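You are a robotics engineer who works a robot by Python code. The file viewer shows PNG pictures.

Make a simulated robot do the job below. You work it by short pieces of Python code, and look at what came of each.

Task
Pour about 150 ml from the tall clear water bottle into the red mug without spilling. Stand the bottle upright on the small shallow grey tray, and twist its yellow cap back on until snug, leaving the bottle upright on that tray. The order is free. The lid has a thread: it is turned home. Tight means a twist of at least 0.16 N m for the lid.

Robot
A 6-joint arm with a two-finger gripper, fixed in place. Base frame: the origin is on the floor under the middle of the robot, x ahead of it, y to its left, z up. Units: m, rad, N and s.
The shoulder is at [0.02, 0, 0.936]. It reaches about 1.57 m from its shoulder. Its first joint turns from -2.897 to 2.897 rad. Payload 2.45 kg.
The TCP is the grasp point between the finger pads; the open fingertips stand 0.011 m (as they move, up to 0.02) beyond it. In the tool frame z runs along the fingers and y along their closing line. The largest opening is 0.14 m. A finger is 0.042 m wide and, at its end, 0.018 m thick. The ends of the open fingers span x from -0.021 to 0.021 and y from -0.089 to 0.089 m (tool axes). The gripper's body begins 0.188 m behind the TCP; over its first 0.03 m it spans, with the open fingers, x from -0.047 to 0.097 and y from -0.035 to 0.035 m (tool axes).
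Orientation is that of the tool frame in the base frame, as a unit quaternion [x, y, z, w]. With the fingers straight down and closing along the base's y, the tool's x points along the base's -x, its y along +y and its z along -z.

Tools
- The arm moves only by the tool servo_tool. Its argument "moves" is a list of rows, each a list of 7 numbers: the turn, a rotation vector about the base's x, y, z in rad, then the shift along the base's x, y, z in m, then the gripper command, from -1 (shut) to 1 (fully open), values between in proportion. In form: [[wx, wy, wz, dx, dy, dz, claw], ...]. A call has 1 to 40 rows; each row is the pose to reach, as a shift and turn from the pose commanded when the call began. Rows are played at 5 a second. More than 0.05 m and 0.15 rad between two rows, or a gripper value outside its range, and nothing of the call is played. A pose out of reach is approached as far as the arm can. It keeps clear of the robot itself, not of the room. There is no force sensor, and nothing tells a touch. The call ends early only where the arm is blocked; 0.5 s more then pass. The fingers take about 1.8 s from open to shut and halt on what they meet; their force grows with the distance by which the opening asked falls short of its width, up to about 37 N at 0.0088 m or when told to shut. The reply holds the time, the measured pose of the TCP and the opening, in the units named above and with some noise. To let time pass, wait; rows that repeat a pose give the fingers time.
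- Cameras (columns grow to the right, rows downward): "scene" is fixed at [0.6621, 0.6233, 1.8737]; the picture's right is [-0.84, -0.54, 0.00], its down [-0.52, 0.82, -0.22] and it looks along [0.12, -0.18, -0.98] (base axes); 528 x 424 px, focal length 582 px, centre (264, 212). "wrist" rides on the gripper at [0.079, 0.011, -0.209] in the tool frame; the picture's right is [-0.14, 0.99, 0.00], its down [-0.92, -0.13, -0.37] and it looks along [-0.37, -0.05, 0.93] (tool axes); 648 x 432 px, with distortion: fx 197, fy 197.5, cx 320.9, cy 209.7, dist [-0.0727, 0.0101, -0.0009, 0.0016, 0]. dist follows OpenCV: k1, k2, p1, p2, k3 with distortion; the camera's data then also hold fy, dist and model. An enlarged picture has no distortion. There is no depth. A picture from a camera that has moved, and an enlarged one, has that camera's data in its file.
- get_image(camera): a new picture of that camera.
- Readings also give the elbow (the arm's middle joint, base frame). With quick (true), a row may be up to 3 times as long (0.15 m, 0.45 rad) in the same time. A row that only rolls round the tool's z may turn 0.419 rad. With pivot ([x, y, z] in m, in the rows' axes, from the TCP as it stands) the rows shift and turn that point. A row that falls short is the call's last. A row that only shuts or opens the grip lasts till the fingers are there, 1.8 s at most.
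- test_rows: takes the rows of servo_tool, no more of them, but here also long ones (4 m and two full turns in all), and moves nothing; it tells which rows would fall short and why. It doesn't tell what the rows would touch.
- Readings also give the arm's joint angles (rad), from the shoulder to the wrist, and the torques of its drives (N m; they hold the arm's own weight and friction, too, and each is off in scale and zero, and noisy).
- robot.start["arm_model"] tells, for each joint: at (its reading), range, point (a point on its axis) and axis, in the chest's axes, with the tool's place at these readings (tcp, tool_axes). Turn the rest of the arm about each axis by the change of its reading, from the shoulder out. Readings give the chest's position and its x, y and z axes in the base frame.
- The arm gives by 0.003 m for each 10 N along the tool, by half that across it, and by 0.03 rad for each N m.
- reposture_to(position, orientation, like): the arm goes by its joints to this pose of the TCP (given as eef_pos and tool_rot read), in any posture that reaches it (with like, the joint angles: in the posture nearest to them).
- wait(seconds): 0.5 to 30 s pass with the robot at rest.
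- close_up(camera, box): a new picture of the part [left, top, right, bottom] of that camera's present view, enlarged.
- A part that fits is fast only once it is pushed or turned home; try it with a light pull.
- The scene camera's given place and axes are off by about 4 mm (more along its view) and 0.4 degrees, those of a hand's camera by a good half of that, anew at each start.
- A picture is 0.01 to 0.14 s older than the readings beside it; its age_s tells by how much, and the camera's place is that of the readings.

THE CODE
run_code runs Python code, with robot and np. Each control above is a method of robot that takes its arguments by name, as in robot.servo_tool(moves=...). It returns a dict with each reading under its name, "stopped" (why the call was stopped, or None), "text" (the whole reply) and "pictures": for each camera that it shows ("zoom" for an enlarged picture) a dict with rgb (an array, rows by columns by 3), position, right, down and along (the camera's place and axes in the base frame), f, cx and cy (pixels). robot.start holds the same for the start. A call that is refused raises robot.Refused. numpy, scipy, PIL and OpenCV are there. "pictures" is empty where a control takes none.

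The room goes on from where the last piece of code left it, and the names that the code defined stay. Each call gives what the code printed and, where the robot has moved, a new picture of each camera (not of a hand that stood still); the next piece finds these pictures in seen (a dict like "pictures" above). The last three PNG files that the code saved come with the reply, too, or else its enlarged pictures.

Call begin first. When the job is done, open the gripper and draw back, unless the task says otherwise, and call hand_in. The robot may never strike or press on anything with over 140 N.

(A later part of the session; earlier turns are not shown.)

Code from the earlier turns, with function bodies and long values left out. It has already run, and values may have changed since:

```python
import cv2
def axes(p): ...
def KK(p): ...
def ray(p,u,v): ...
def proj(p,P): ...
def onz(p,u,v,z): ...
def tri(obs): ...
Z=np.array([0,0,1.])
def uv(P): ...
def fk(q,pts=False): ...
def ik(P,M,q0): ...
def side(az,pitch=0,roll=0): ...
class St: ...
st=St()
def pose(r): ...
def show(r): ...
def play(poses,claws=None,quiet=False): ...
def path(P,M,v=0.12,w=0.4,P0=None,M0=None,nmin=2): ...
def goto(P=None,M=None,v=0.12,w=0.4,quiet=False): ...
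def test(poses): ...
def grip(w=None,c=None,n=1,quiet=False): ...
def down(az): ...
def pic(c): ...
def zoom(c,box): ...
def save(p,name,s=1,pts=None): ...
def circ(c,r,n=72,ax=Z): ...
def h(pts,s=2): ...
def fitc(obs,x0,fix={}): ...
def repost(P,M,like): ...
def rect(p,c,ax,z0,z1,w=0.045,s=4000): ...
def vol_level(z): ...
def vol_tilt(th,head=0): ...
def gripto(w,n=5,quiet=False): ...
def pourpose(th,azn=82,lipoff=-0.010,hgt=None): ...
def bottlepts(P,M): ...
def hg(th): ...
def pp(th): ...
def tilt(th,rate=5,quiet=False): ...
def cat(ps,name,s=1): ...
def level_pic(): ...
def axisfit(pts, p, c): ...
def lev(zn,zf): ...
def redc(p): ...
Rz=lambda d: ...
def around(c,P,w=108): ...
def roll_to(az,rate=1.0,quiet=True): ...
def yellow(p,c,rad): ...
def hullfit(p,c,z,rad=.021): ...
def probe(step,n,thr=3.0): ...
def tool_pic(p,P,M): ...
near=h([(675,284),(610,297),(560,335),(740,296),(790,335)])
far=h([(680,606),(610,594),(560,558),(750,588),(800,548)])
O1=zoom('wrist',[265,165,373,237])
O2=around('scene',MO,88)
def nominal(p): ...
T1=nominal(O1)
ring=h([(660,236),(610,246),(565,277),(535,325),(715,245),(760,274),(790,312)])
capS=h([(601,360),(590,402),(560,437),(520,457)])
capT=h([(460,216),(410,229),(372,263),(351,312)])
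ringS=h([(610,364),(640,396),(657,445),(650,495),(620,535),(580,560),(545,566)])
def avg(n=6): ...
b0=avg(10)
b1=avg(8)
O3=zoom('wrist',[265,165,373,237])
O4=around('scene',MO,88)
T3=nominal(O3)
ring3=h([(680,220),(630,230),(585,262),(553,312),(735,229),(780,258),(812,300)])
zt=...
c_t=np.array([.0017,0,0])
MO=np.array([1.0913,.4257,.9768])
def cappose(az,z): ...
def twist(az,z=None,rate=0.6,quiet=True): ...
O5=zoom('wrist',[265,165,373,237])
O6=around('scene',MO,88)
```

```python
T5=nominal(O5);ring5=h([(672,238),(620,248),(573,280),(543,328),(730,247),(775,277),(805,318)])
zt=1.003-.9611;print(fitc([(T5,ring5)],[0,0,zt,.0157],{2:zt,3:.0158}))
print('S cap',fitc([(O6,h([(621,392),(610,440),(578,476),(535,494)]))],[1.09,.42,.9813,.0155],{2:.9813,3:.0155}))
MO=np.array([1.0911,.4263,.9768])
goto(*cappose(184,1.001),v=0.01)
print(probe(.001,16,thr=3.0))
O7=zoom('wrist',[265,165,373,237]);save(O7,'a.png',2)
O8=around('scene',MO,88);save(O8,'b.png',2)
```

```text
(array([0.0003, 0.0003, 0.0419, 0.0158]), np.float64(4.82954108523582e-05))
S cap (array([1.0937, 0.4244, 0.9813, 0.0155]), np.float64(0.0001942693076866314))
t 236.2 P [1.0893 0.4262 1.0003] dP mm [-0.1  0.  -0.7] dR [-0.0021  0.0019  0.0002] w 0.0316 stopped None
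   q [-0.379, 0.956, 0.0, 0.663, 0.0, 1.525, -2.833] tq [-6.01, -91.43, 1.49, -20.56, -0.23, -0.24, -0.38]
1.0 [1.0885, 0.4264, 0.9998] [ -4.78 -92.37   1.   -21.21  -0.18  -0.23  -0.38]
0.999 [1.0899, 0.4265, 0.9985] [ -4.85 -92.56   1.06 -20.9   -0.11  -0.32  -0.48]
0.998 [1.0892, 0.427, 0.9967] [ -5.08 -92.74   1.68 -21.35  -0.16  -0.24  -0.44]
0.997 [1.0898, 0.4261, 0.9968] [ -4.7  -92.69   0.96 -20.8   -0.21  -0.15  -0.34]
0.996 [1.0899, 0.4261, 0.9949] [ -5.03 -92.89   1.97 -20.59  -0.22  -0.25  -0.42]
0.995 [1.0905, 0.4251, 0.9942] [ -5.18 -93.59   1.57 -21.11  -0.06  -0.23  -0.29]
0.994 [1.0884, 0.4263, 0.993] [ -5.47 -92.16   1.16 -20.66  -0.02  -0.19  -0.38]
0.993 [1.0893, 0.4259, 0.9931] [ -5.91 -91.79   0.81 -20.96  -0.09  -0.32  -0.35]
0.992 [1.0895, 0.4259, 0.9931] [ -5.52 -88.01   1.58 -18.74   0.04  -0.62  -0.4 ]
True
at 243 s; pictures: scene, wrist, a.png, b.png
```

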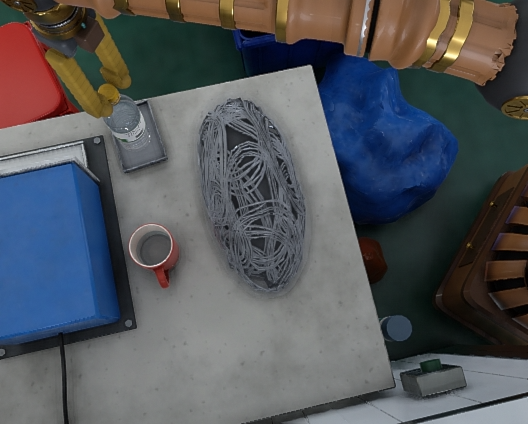

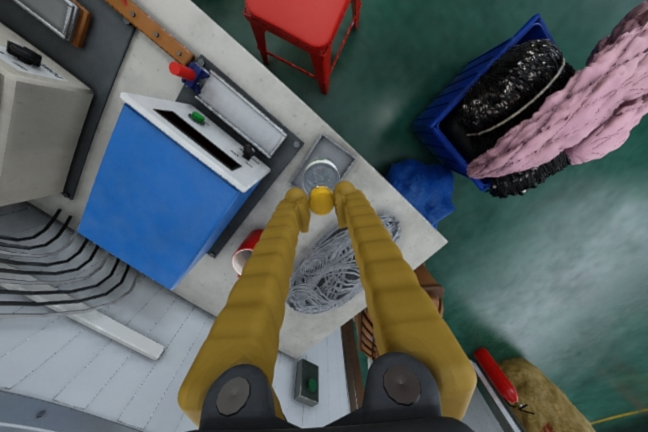

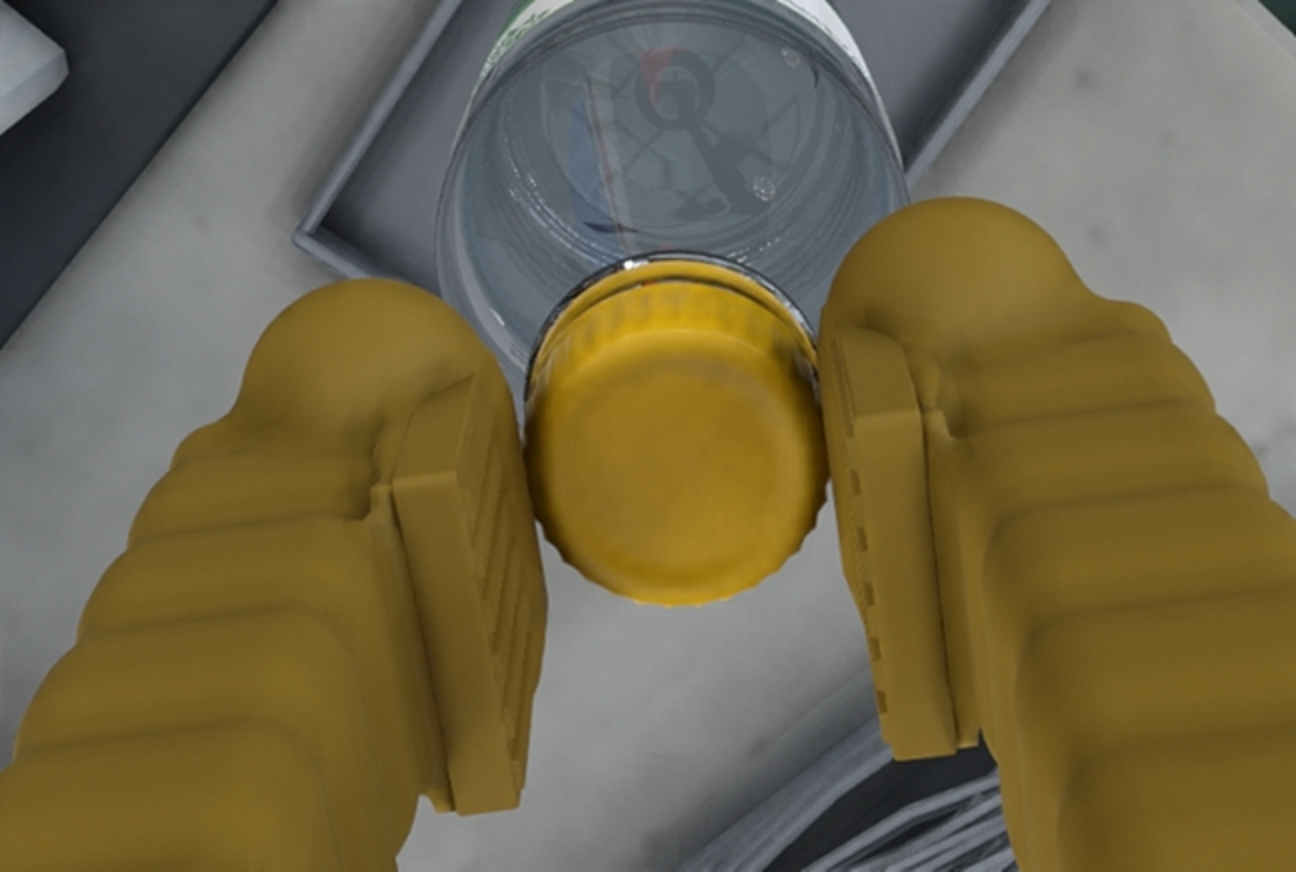

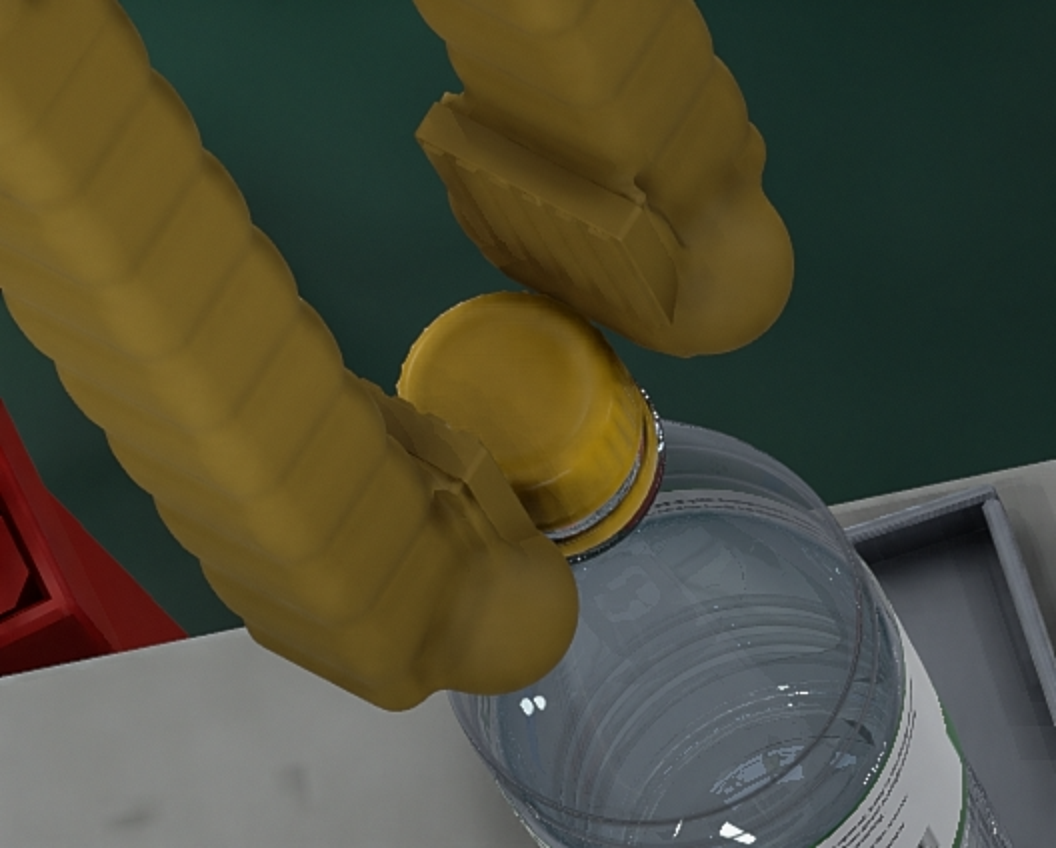

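```python
LB=[88,82,176,153]
lab0=zoom('scene',LB)
def state(n=3):
    p,t,s=avg(n);F=(t[1]+92.6)/1.08
    print('az %.0f cmdz %.4f z %.4f  push %.1f N  tz %.3f  j1 %.2f j5 %.2f j6 %.2f'%(st.az,st.P[2],p[2],F,t[6]+.385,t[0]+5.1,t[4]+.14,t[5]+.27));return p,F,t[6]+.385
labs=[lab0]
state()
for k in range(6):
    twist(st.az-30,st.P[2]-.0003);p,F,tz=state()
    if abs(tz)>.12 or F>20: break
labs.append(zoom('scene',LB));cat(labs,'a.png',1.5)
O7=zoom('wrist',[265,165,373,237]);save(O7,'b.png',2)
```

```text
az 184 cmdz 0.9920 z 0.9931  push 3.5 N  tz 0.008  j1 0.05 j5 0.06 j6 -0.28
az 154 cmdz 0.9917 z 0.9911  push 3.5 N  tz -0.002  j1 0.57 j5 -0.17 j6 -0.26
az 124 cmdz 0.9914 z 0.9923  push 1.4 N  tz -0.018  j1 -0.09 j5 0.03 j6 0.07
az 94 cmdz 0.9911 z 0.9919  push 1.4 N  tz -0.012  j1 -0.04 j5 0.03 j6 -0.04
az 64 cmdz 0.9908 z 0.9910  push 1.6 N  tz -0.018  j1 0.13 j5 -0.05 j6 -0.09
az 34 cmdz 0.9905 z 0.9911  push 3.9 N  tz 0.045  j1 -0.13 j5 0.06 j6 -0.06
az 4 cmdz 0.9902 z 0.9909  push 1.6 N  tz -0.015  j1 0.51 j5 -0.12 j6 -0.09
at 261 s; pictures: scene, wrist, a.png, b.png
```

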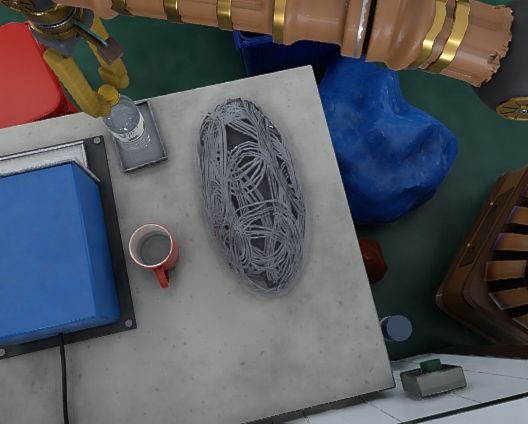

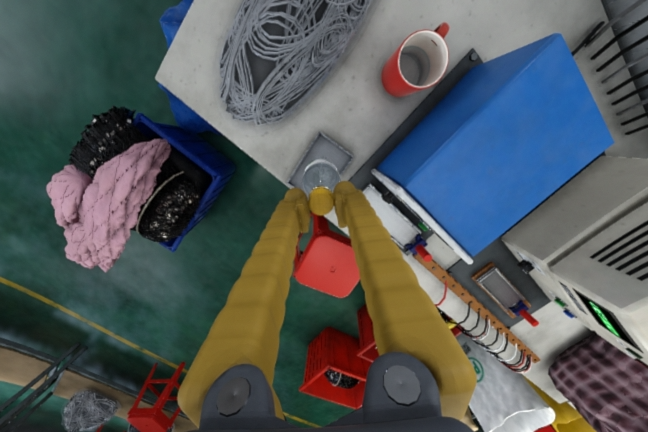

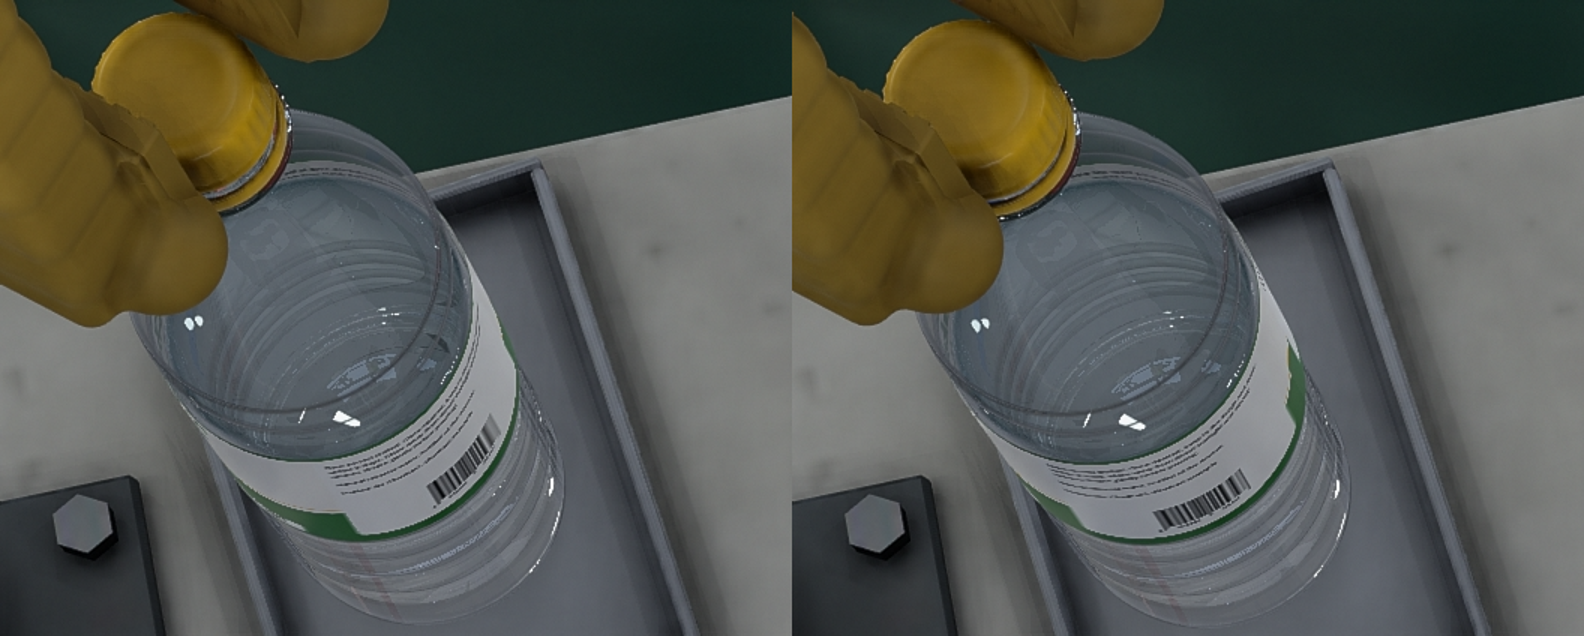

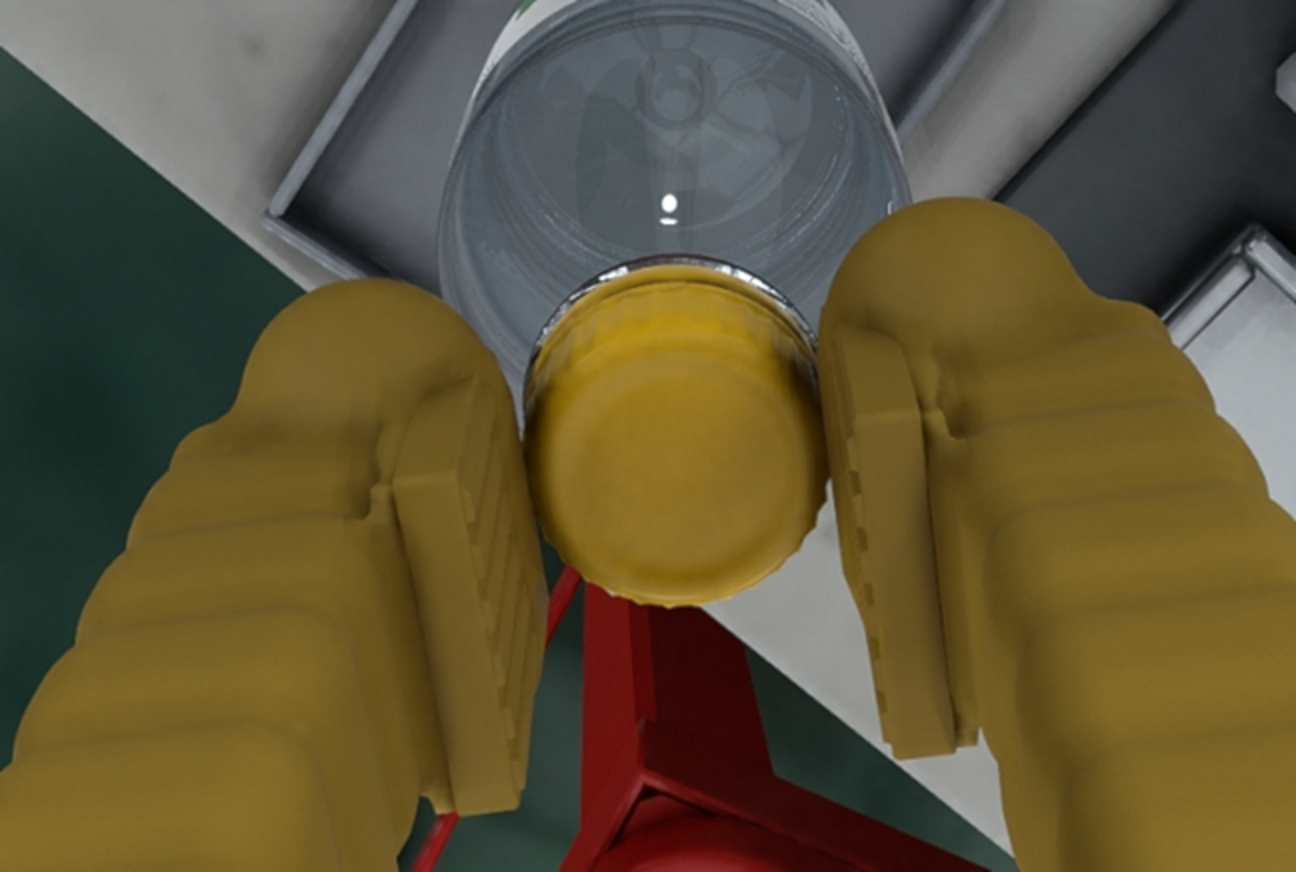

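```python
goto(st.P-[0,0,.0025],v=0.005,quiet=True);state()
labs=[]
for k in range(5):
    twist(st.az-29,st.P[2]-.0003);p,F,tz=state()
    labs.append(zoom('scene',LB))
    if abs(tz)>.15 or F>25: break
cat(labs[:3],'a.png',1);cat(labs[-2:],'b.png',1.5)
print(st.last['joint angles'])
```

```text
az 4 cmdz 0.9877 z 0.9901  push 7.9 N  tz 0.022  j1 1.36 j5 -0.41 j6 -0.23
az -25 cmdz 0.9874 z 0.9898  push 7.8 N  tz 0.028  j1 0.59 j5 -0.09 j6 -0.36
az -54 cmdz 0.9871 z 0.9898  push 8.0 N  tz 0.052  j1 0.76 j5 -0.24 j6 -0.05
az -83 cmdz 0.9868 z 0.9897  push 7.6 N  tz 0.068  j1 1.04 j5 -0.29 j6 -0.20
az -112 cmdz 0.9865 z 0.9897  push 9.9 N  tz 0.025  j1 0.10 j5 0.01 j6 0.31
az -141 cmdz 0.9862 z 0.9894  push 10.2 N  tz 0.065  j1 -0.03 j5 0.03 j6 -0.35
[-0.377, 0.951, 0.0, 0.696, 0.002, 1.492, 2.834]
at 278 s; pictures: scene, wrist, a.png, b.png
```

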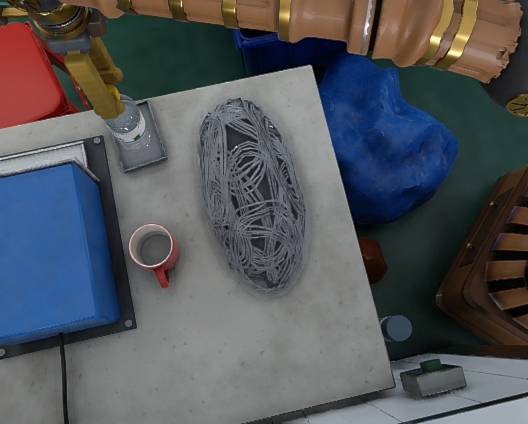

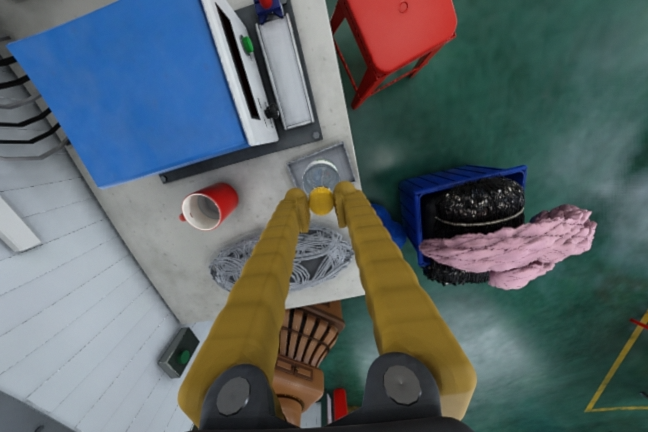

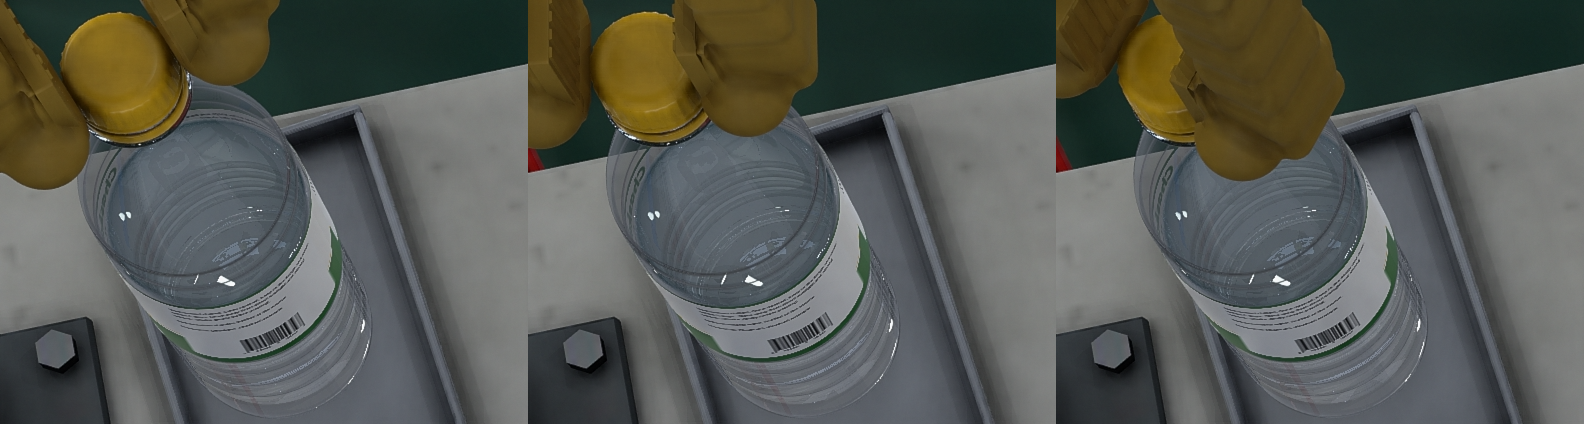

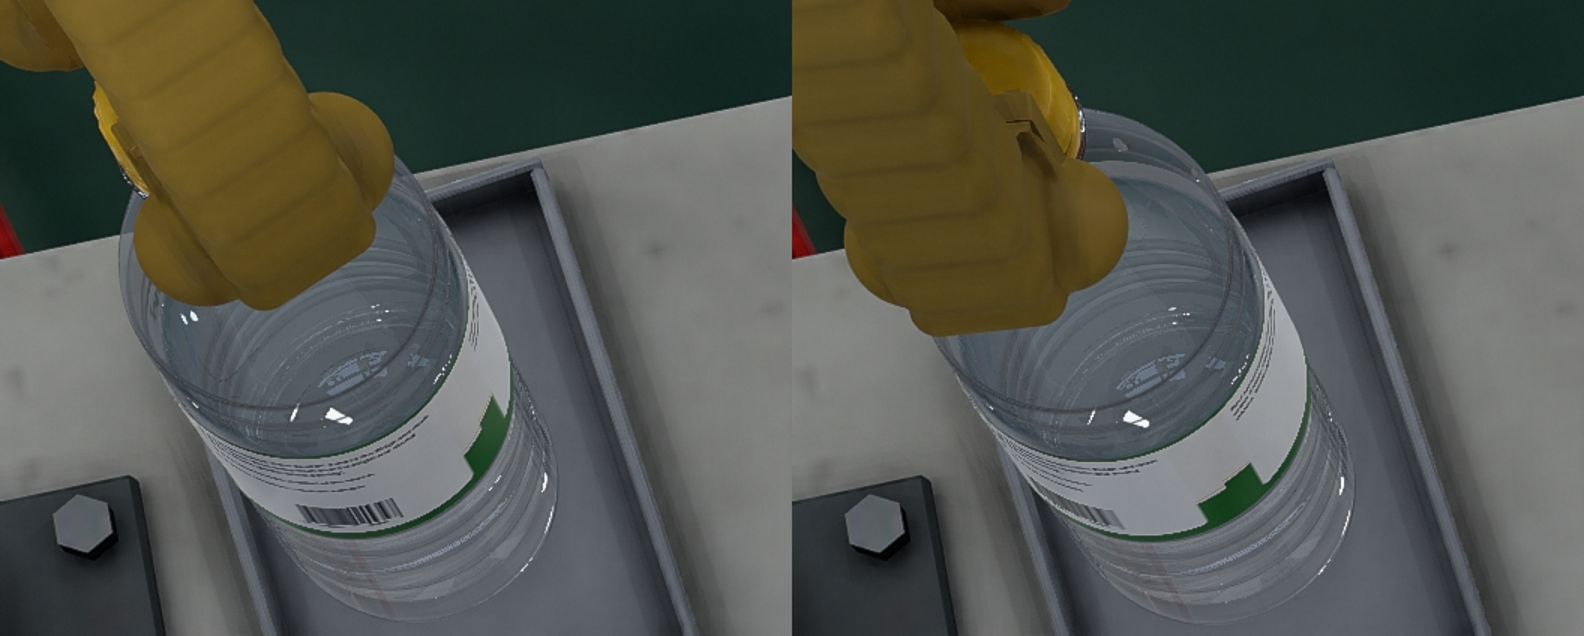

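```python
goto([st.P[0],st.P[1],.9895],v=0.005,quiet=True);state()
gripto(0.034,3,True);gripto(0.05,3,True)
goto([MO[0],MO[1],.993],v=0.01,quiet=True)
roll_to(20,1.0)
b2=avg(8);print(b2)
Q1=zoom('wrist',[265,165,373,237]);save(Q1,'a.png',2)
Q2=around('scene',MO,88);save(Q2,'b.png',2)
```

```text
az -141 cmdz 0.9895 z 0.9894  push 2.0 N  tz 0.012  j1 0.20 j5 -0.08 j6 -0.19
(array([1.0918, 0.4275, 0.9922]), array([ -5.0388, -92.5663,   1.1138, -20.6737,  -0.1588,  -0.2675,  -0.385 ]), array([0.2143, 0.3042, 0.359 , 0.2242, 0.0285, 0.039 , 0.0622]))
at 291 s; pictures: scene, wrist, a.png, b.png
```

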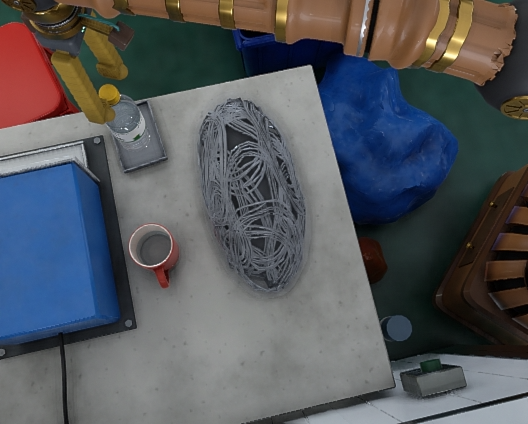

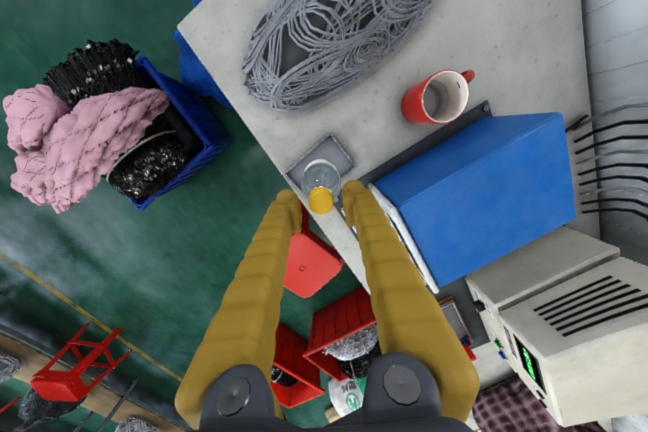

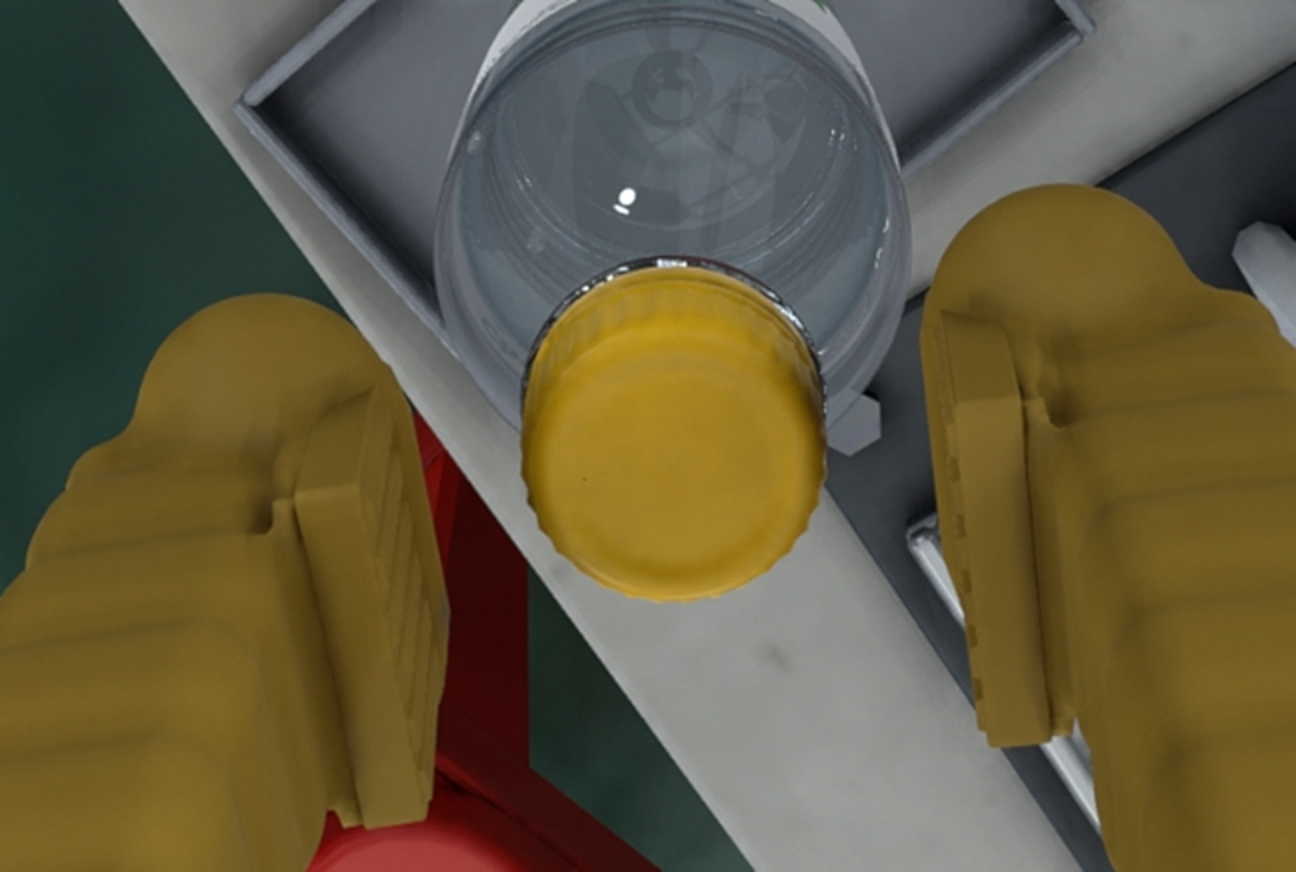

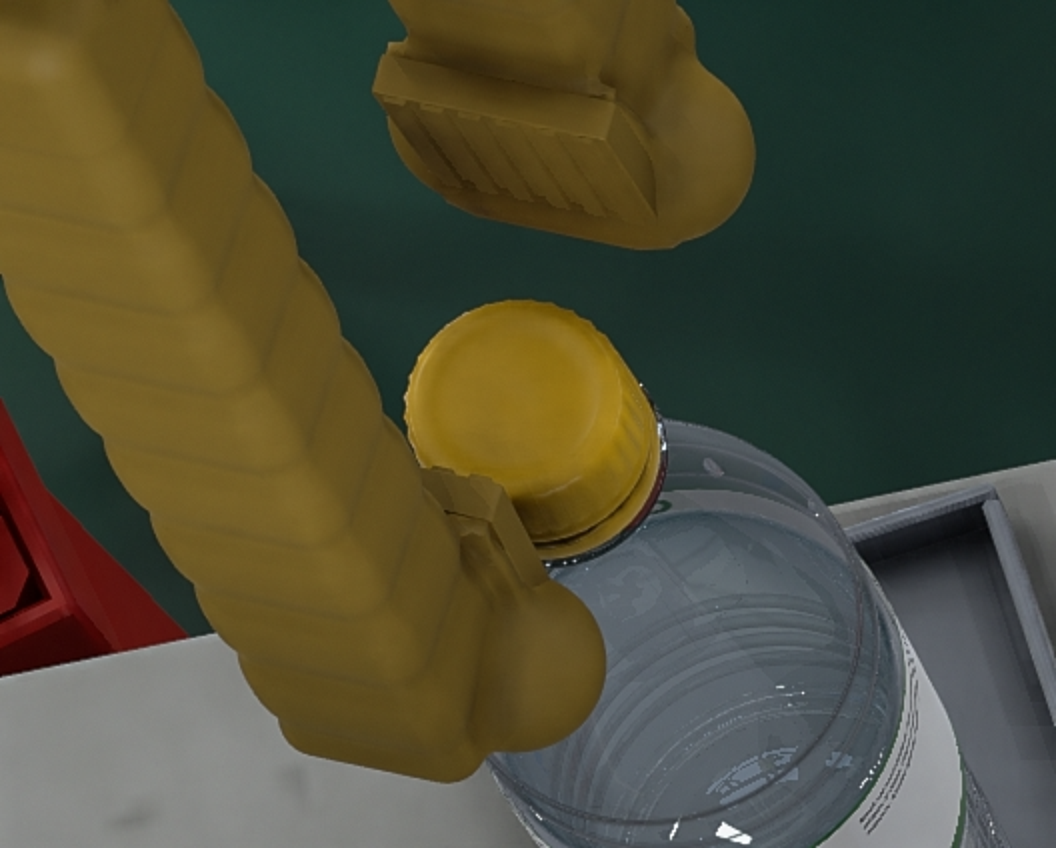

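```python
MO=np.array([1.0907,.4265,.9768]);c_t=np.zeros(3)
goto(*cappose(20,.9902),v=0.005)
gripto(0.035,4,True);r=grip(c=-1.0)
state(4)
R0=zoom('wrist',[265,165,373,237])
for k in range(4):
    goto(st.P-[0,0,.0023],v=0.004,quiet=True);p,F,tz=state(4)
R1=zoom('wrist',[265,165,373,237]);cat([R0,R1],'a.png',1.2)
labs=[zoom('scene',LB)];save(labs[0],'b.png',2)
```

```text
t 292.2 P [1.091  0.4269 0.9894] dP mm [ 0.3  0.4 -0.8] dR [ 0.0023 -0.0016 -0.0013] w 0.0496 stopped None
   q [-0.379, 0.958, 0.0, 0.681, 0.0, 1.501, 0.031] tq [-6.04, -92.89, 0.94, -21.43, -0.21, -0.17, -0.41]
t 294.8 P [1.0899 0.4269 0.9898] dP mm [-0.8  0.4 -0.4] dR [ 0.0023 -0.0016 -0.0013] w 0.0314 stopped None
   q [-0.379, 0.958, 0.0, 0.681, 0.0, 1.503, 0.031] tq [-4.77, -91.12, 1.22, -20.37, -0.07, -0.33, -0.46]
az 20 cmdz 0.9902 z 0.9898  push 1.5 N  tz -0.017  j1 -0.12 j5 0.16 j6 -0.14
az 20 cmdz 0.9879 z 0.9898  push 6.0 N  tz -0.017  j1 -0.36 j5 0.14 j6 -0.23
az 20 cmdz 0.9856 z 0.9897  push 10.3 N  tz 0.050  j1 -0.24 j5 0.04 j6 -0.33
az 20 cmdz 0.9833 z 0.9910  push 16.6 N  tz 0.010  j1 -0.51 j5 0.19 j6 -0.38
az 20 cmdz 0.9810 z 0.9909  push 21.1 N  tz 0.027  j1 -0.18 j5 -0.03 j6 -0.37
at 308 s; pictures: scene, wrist, a.png, b.png
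```

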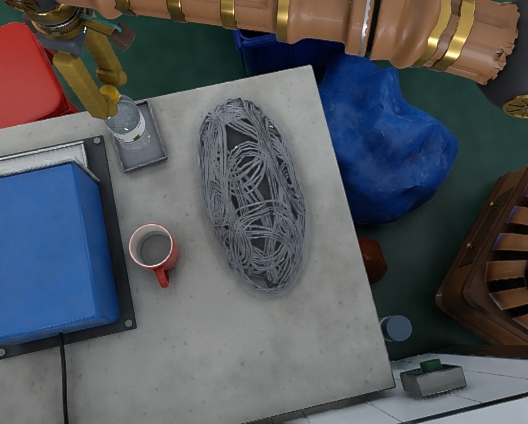

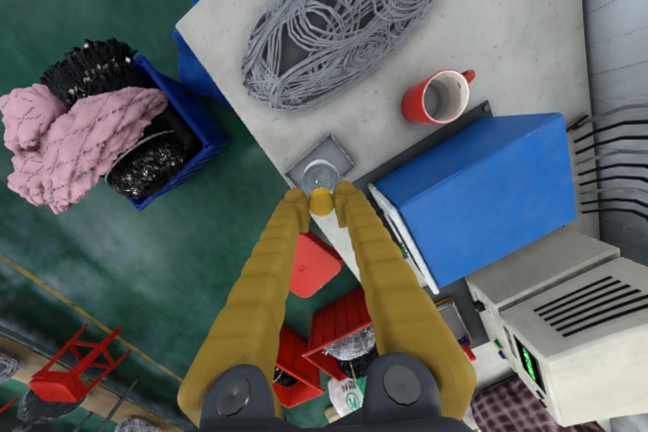

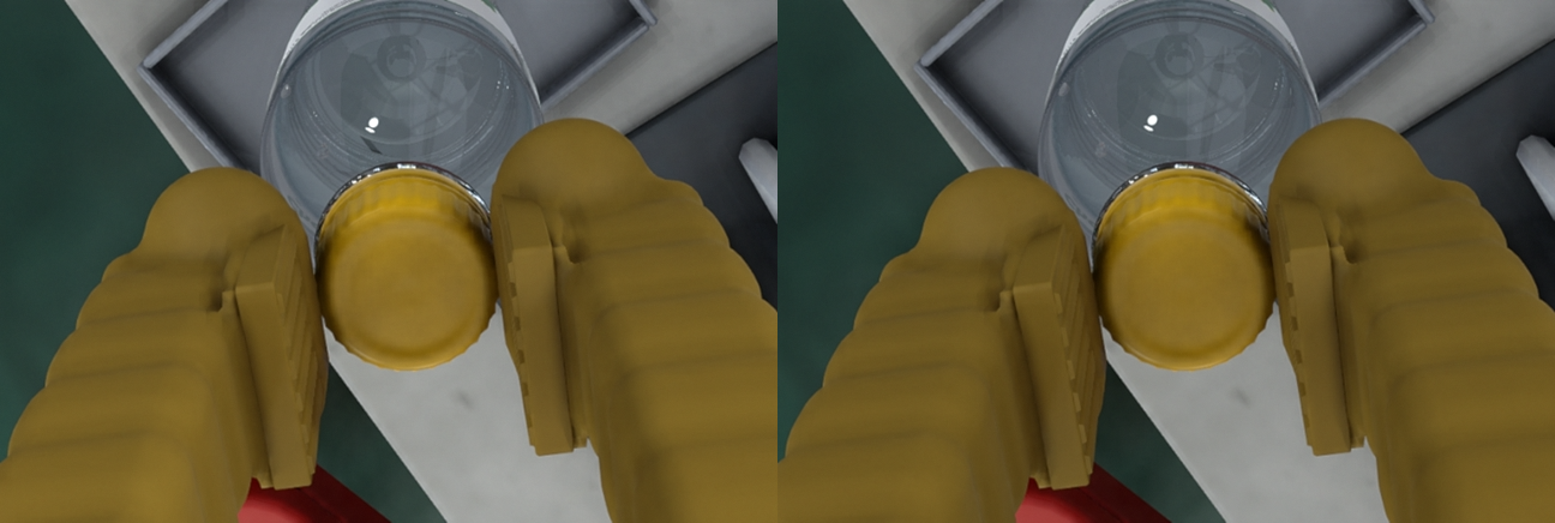

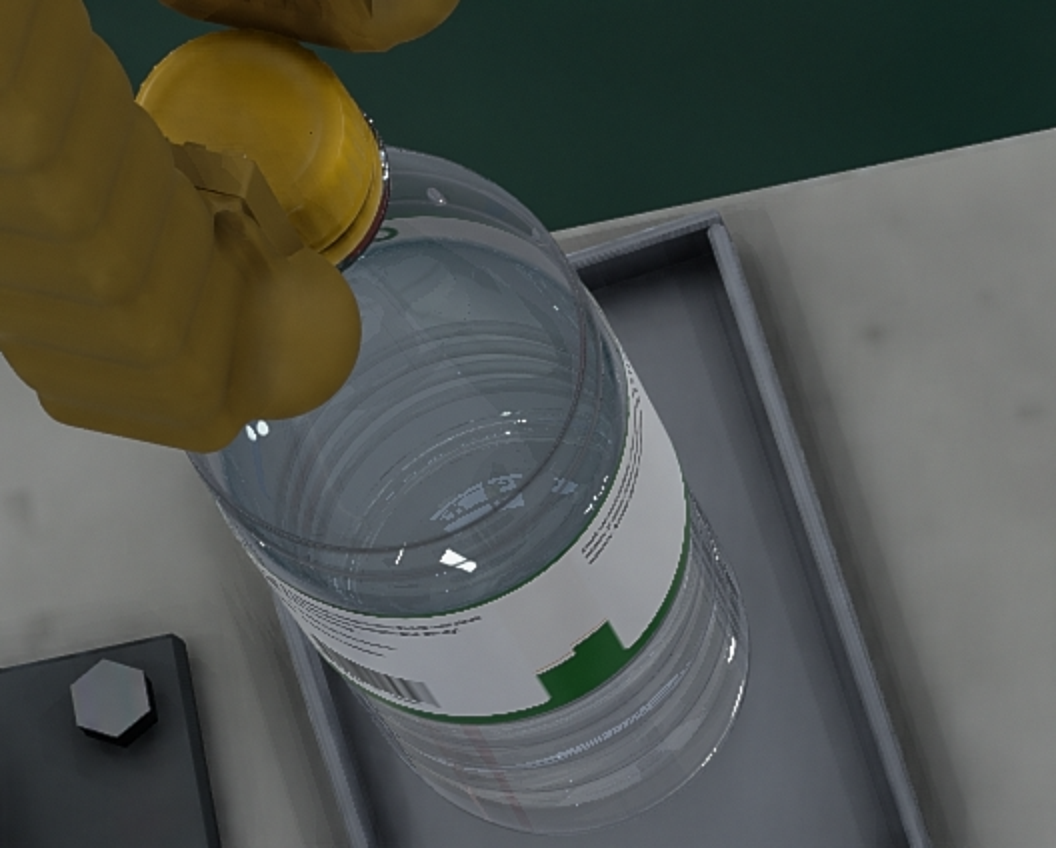

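```python
BC=np.array([1.0939,.4246])
def unwrap(p):
    th=np.radians(np.arange(95,225,.25));zs=np.arange(.824,.870,.0005)
    T_,Z_=np.meshgrid(th,zs);Pt=np.stack([BC[0]+.0325*np.cos(T_),BC[1]+.0325*np.sin(T_),Z_],-1)
    q=proj(p,Pt.reshape(-1,3)).reshape(*T_.shape,2).astype(np.float32)
    return cv2.remap(p['rgb'],q[...,0],q[...,1],cv2.INTER_LINEAR)
def rot(p0,p1):
    a=unwrap(p0).astype(np.float32)[10:80,160:360];b=unwrap(p1).astype(np.float32)[4:86]
    m=cv2.matchTemplate(b,a,cv2.TM_CCOEFF_NORMED);_,v,_,l=cv2.minMaxLoc(m);return -(l[0]-160)*.25,round(v,2)
goto(st.P-[0,0,.002],v=0.004,quiet=True);state(4)
tot=0
for k in range(8):
    twist(st.az-4,rate=0.1);p,F,tz=state(6)
    labs.append(zoom('scene',LB));d=rot(labs[-2],labs[-1]);tot+=d[0];print('   bottle turned',d,tot,'j7',st.last['joint angles'][6])
    if tz>.24 or tot>10: break
cat([labs[0],labs[-1]],'a.png',1.5)
R2=zoom('wrist',[265,165,373,237]);cat([R1,R2],'b.png',1.2)
```

```text
az 20 cmdz 0.9790 z 0.9909  push 25.4 N  tz 0.012  j1 0.25 j5 -0.05 j6 -0.30
az 16 cmdz 0.9790 z 0.9908  push 25.9 N  tz 0.070  j1 0.27 j5 -0.04 j6 -0.30
   bottle turned (0.5, 0.99) 0.5 j7 0.096
az 12 cmdz 0.9790 z 0.9908  push 25.9 N  tz 0.032  j1 0.14 j5 -0.06 j6 -0.33
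   bottle turned (0.5, 0.99) 1.0 j7 0.164
az 8 cmdz 0.9790 z 0.9907  push 25.2 N  tz 0.080  j1 -0.11 j5 -0.03 j6 -0.31
   bottle turned (1.75, 0.99) 2.75 j7 0.234
az 4 cmdz 0.9790 z 0.9907  push 26.1 N  tz 0.102  j1 0.11 j5 0.02 j6 0.06
   bottle turned (3.25, 1.0) 6.0 j7 0.302
az 0 cmdz 0.9790 z 0.9907  push 25.7 N  tz 0.123  j1 0.22 j5 -0.05 j6 0.06
   bottle turned (3.0, 1.0) 9.0 j7 0.372
az -4 cmdz 0.9790 z 0.9899  push 25.9 N  tz 0.103  j1 0.48 j5 -0.15 j6 -0.13
   bottle turned (4.25, 0.99) 13.25 j7 0.44
at 335 s; pictures: scene, wrist, a.png, b.png
```

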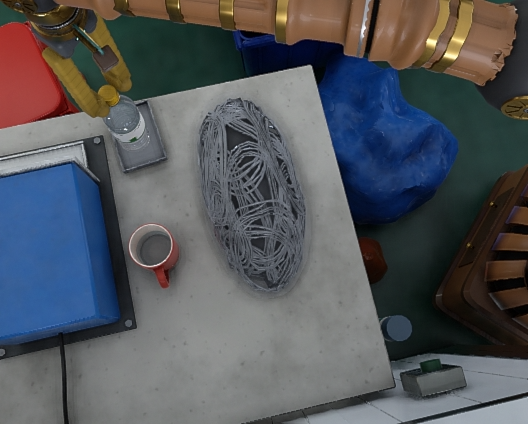

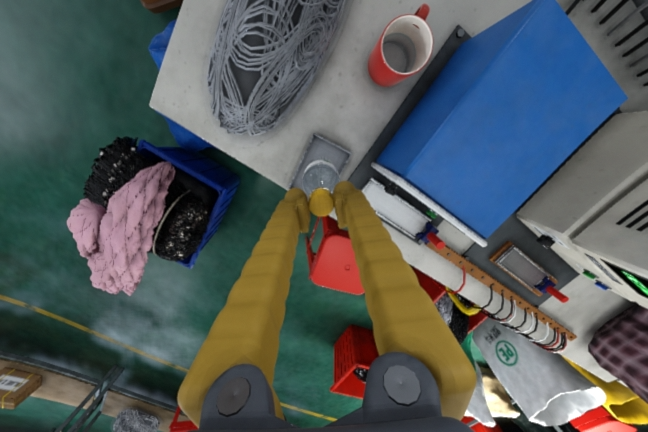

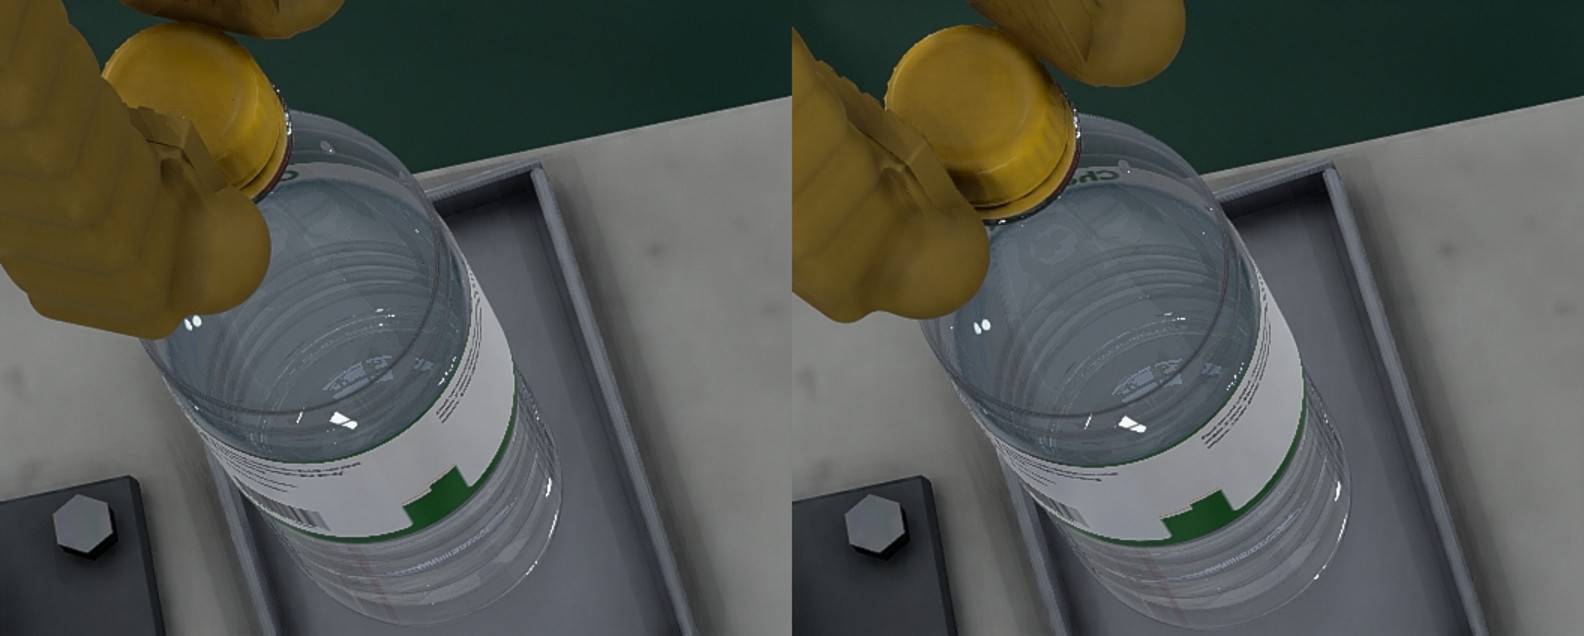

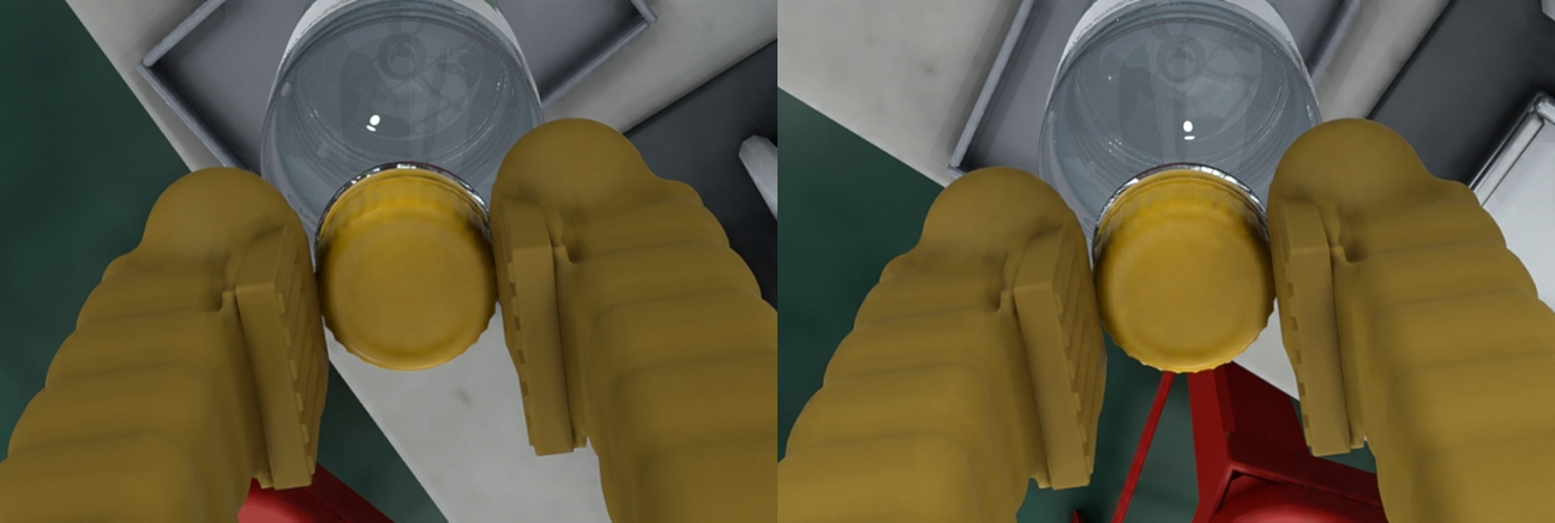

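```python
p,t,s=avg(8);print(p,t,t-b2[1])
P_,M_,J=fk(st.last['joint angles'],True)
print('levers for 1 N up',[round(float(np.cross(P_-o,Z)@a),3) for o,a in J])
ser=[]
for k in range(4):
    r=twist(st.az-5,rate=0.3);row=[r['joint torques'][6]]+[robot.wait(seconds=.5)['joint torques'][6] for i in range(5)]
    labs.append(zoom('scene',LB));print(np.array(row)+.385,rot(labs[-2],labs[-1]),r['joint angles'][6]);ser.append(row)
print(np.mean(ser,0)+.385)
print(robot.get_image(camera='scene')['text'])
```

```text
[1.091  0.427  0.9899] [ -4.5813 -64.9088   1.19    -7.5025  -0.2425  -0.5025  -0.3475] [ 0.4575 27.6575  0.0762 13.1712 -0.0837 -0.235   0.0375]
levers for 1 N up [0.0, -1.153, -0.552, 0.001, -0.001, 0.0]
[0.035 0.235 0.225 0.145 0.165 0.105] (3.75, 0.99) 0.525
[0.155 0.145 0.065 0.145 0.285 0.225] (5.25, 0.99) 0.613
[ 0.155  0.105  0.255  0.215  0.155 -0.015] (5.25, 0.99) 0.707
[ 0.045  0.075 -0.015 -0.015  0.075  0.015] (5.25, 0.99) 0.794
[0.0975 0.14   0.1325 0.1225 0.17   0.0825]
taken
at 353 s; pictures: scene, wrist, 431_zoom.png, 438_zoom.png, 445_zoom.png
```

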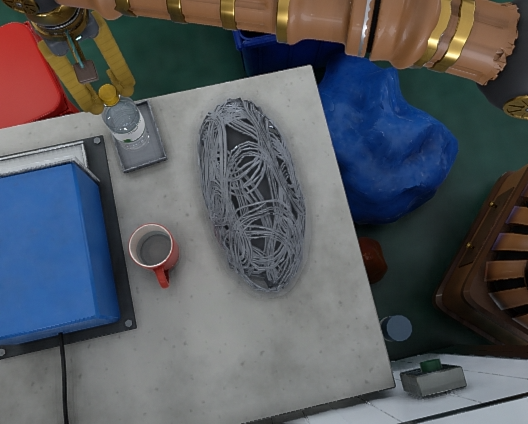

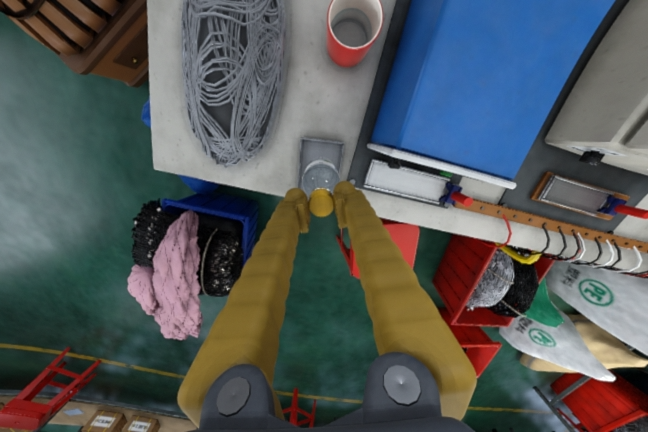

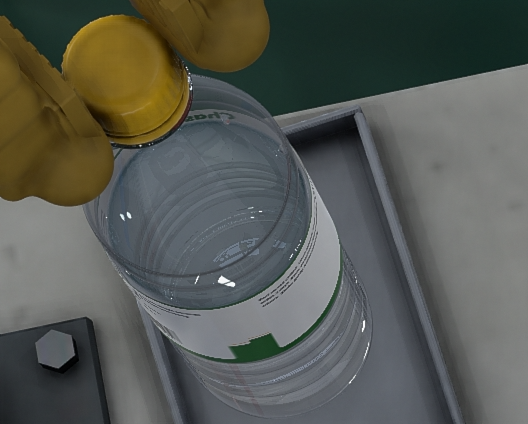

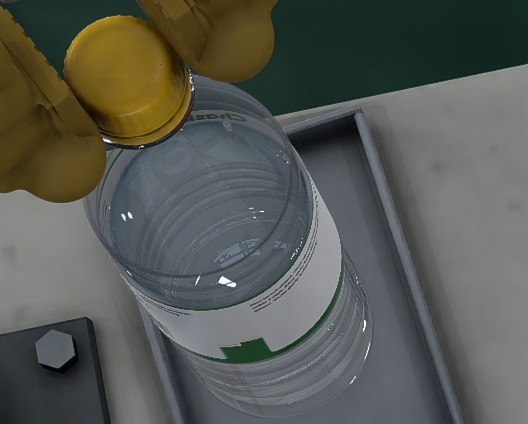

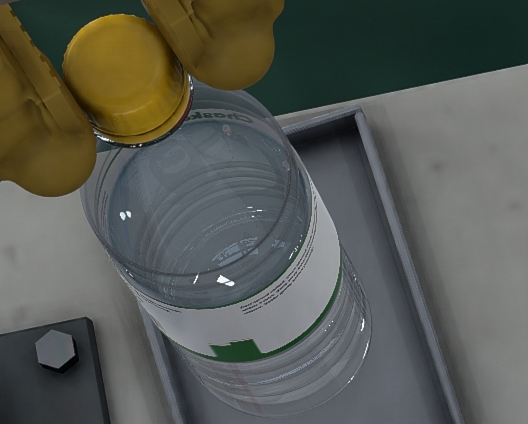

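```python
def state(n=3):
    p,t,s=avg(n);F=(t[1]+92.6)/1.153
    print('az %.0f cmdz %.4f z %.4f  push %.1f N  tz %.3f  j1 %.2f j5 %.2f j6 %.2f'%(st.az,st.P[2],p[2],F,t[6]+.385,t[0]+5.1,t[4]+.14,t[5]+.27));return p,F,t[6]+.385
R3=zoom('wrist',[265,165,373,237])
for k in range(3):
    goto(st.P-[0,0,.0022],v=0.004,quiet=True);p,F,tz=state(3)
    if p[2]<.9878: break
labs.append(zoom('scene',LB));print(rot(labs[-2],labs[-1]))
tot=0;n=0
if p[2]>=.9878:
  for k in range(6):
    r=twist(st.az-5,rate=0.3);rs=[r]+[robot.wait(seconds=.5) for i in range(4)];row=np.array([x['joint torques'][6] for x in rs])+.385
    labs.append(zoom('scene',LB));d=rot(labs[-2],labs[-1]);tot+=d[0];n+=5
    print(row,round(row.mean(),3),d,'rel',n-tot,'z',rs[-1]['eef_pos'][2],'F',round((rs[-1]['joint torques'][1]+92.6)/1.153,1))
    if row.mean()>.3 or rs[-1]['eef_pos'][2]<.9875: break
R4=zoom('wrist',[265,165,373,237]);cat([R3,R4],'a.png',1.2);save(labs[-1],'b.png',2)
```

```text
az -24 cmdz 0.9768 z 0.9894  push 27.7 N  tz -0.002  j1 0.38 j5 -0.07 j6 0.70
az -24 cmdz 0.9746 z 0.9893  push 31.9 N  tz 0.012  j1 -0.10 j5 0.09 j6 -0.04
az -24 cmdz 0.9724 z 0.9893  push 36.1 N  tz 0.002  j1 -0.15 j5 0.08 j6 0.06
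(0.0, 1.0)
[0.275 0.225 0.175 0.225 0.115] 0.203 (0.5, 0.98) rel 4.5 z 0.9893 F 36.1
[0.235 0.115 0.065 0.075 0.135] 0.125 (1.5, 0.96) rel 8.0 z 0.9892 F 36.2
[0.295 0.305 0.395 0.335 0.185] 0.303 (0.0, 0.99) rel 13.0 z 0.9892 F 35.9
at 368 s; pictures: scene, wrist, a.png, b.png
```

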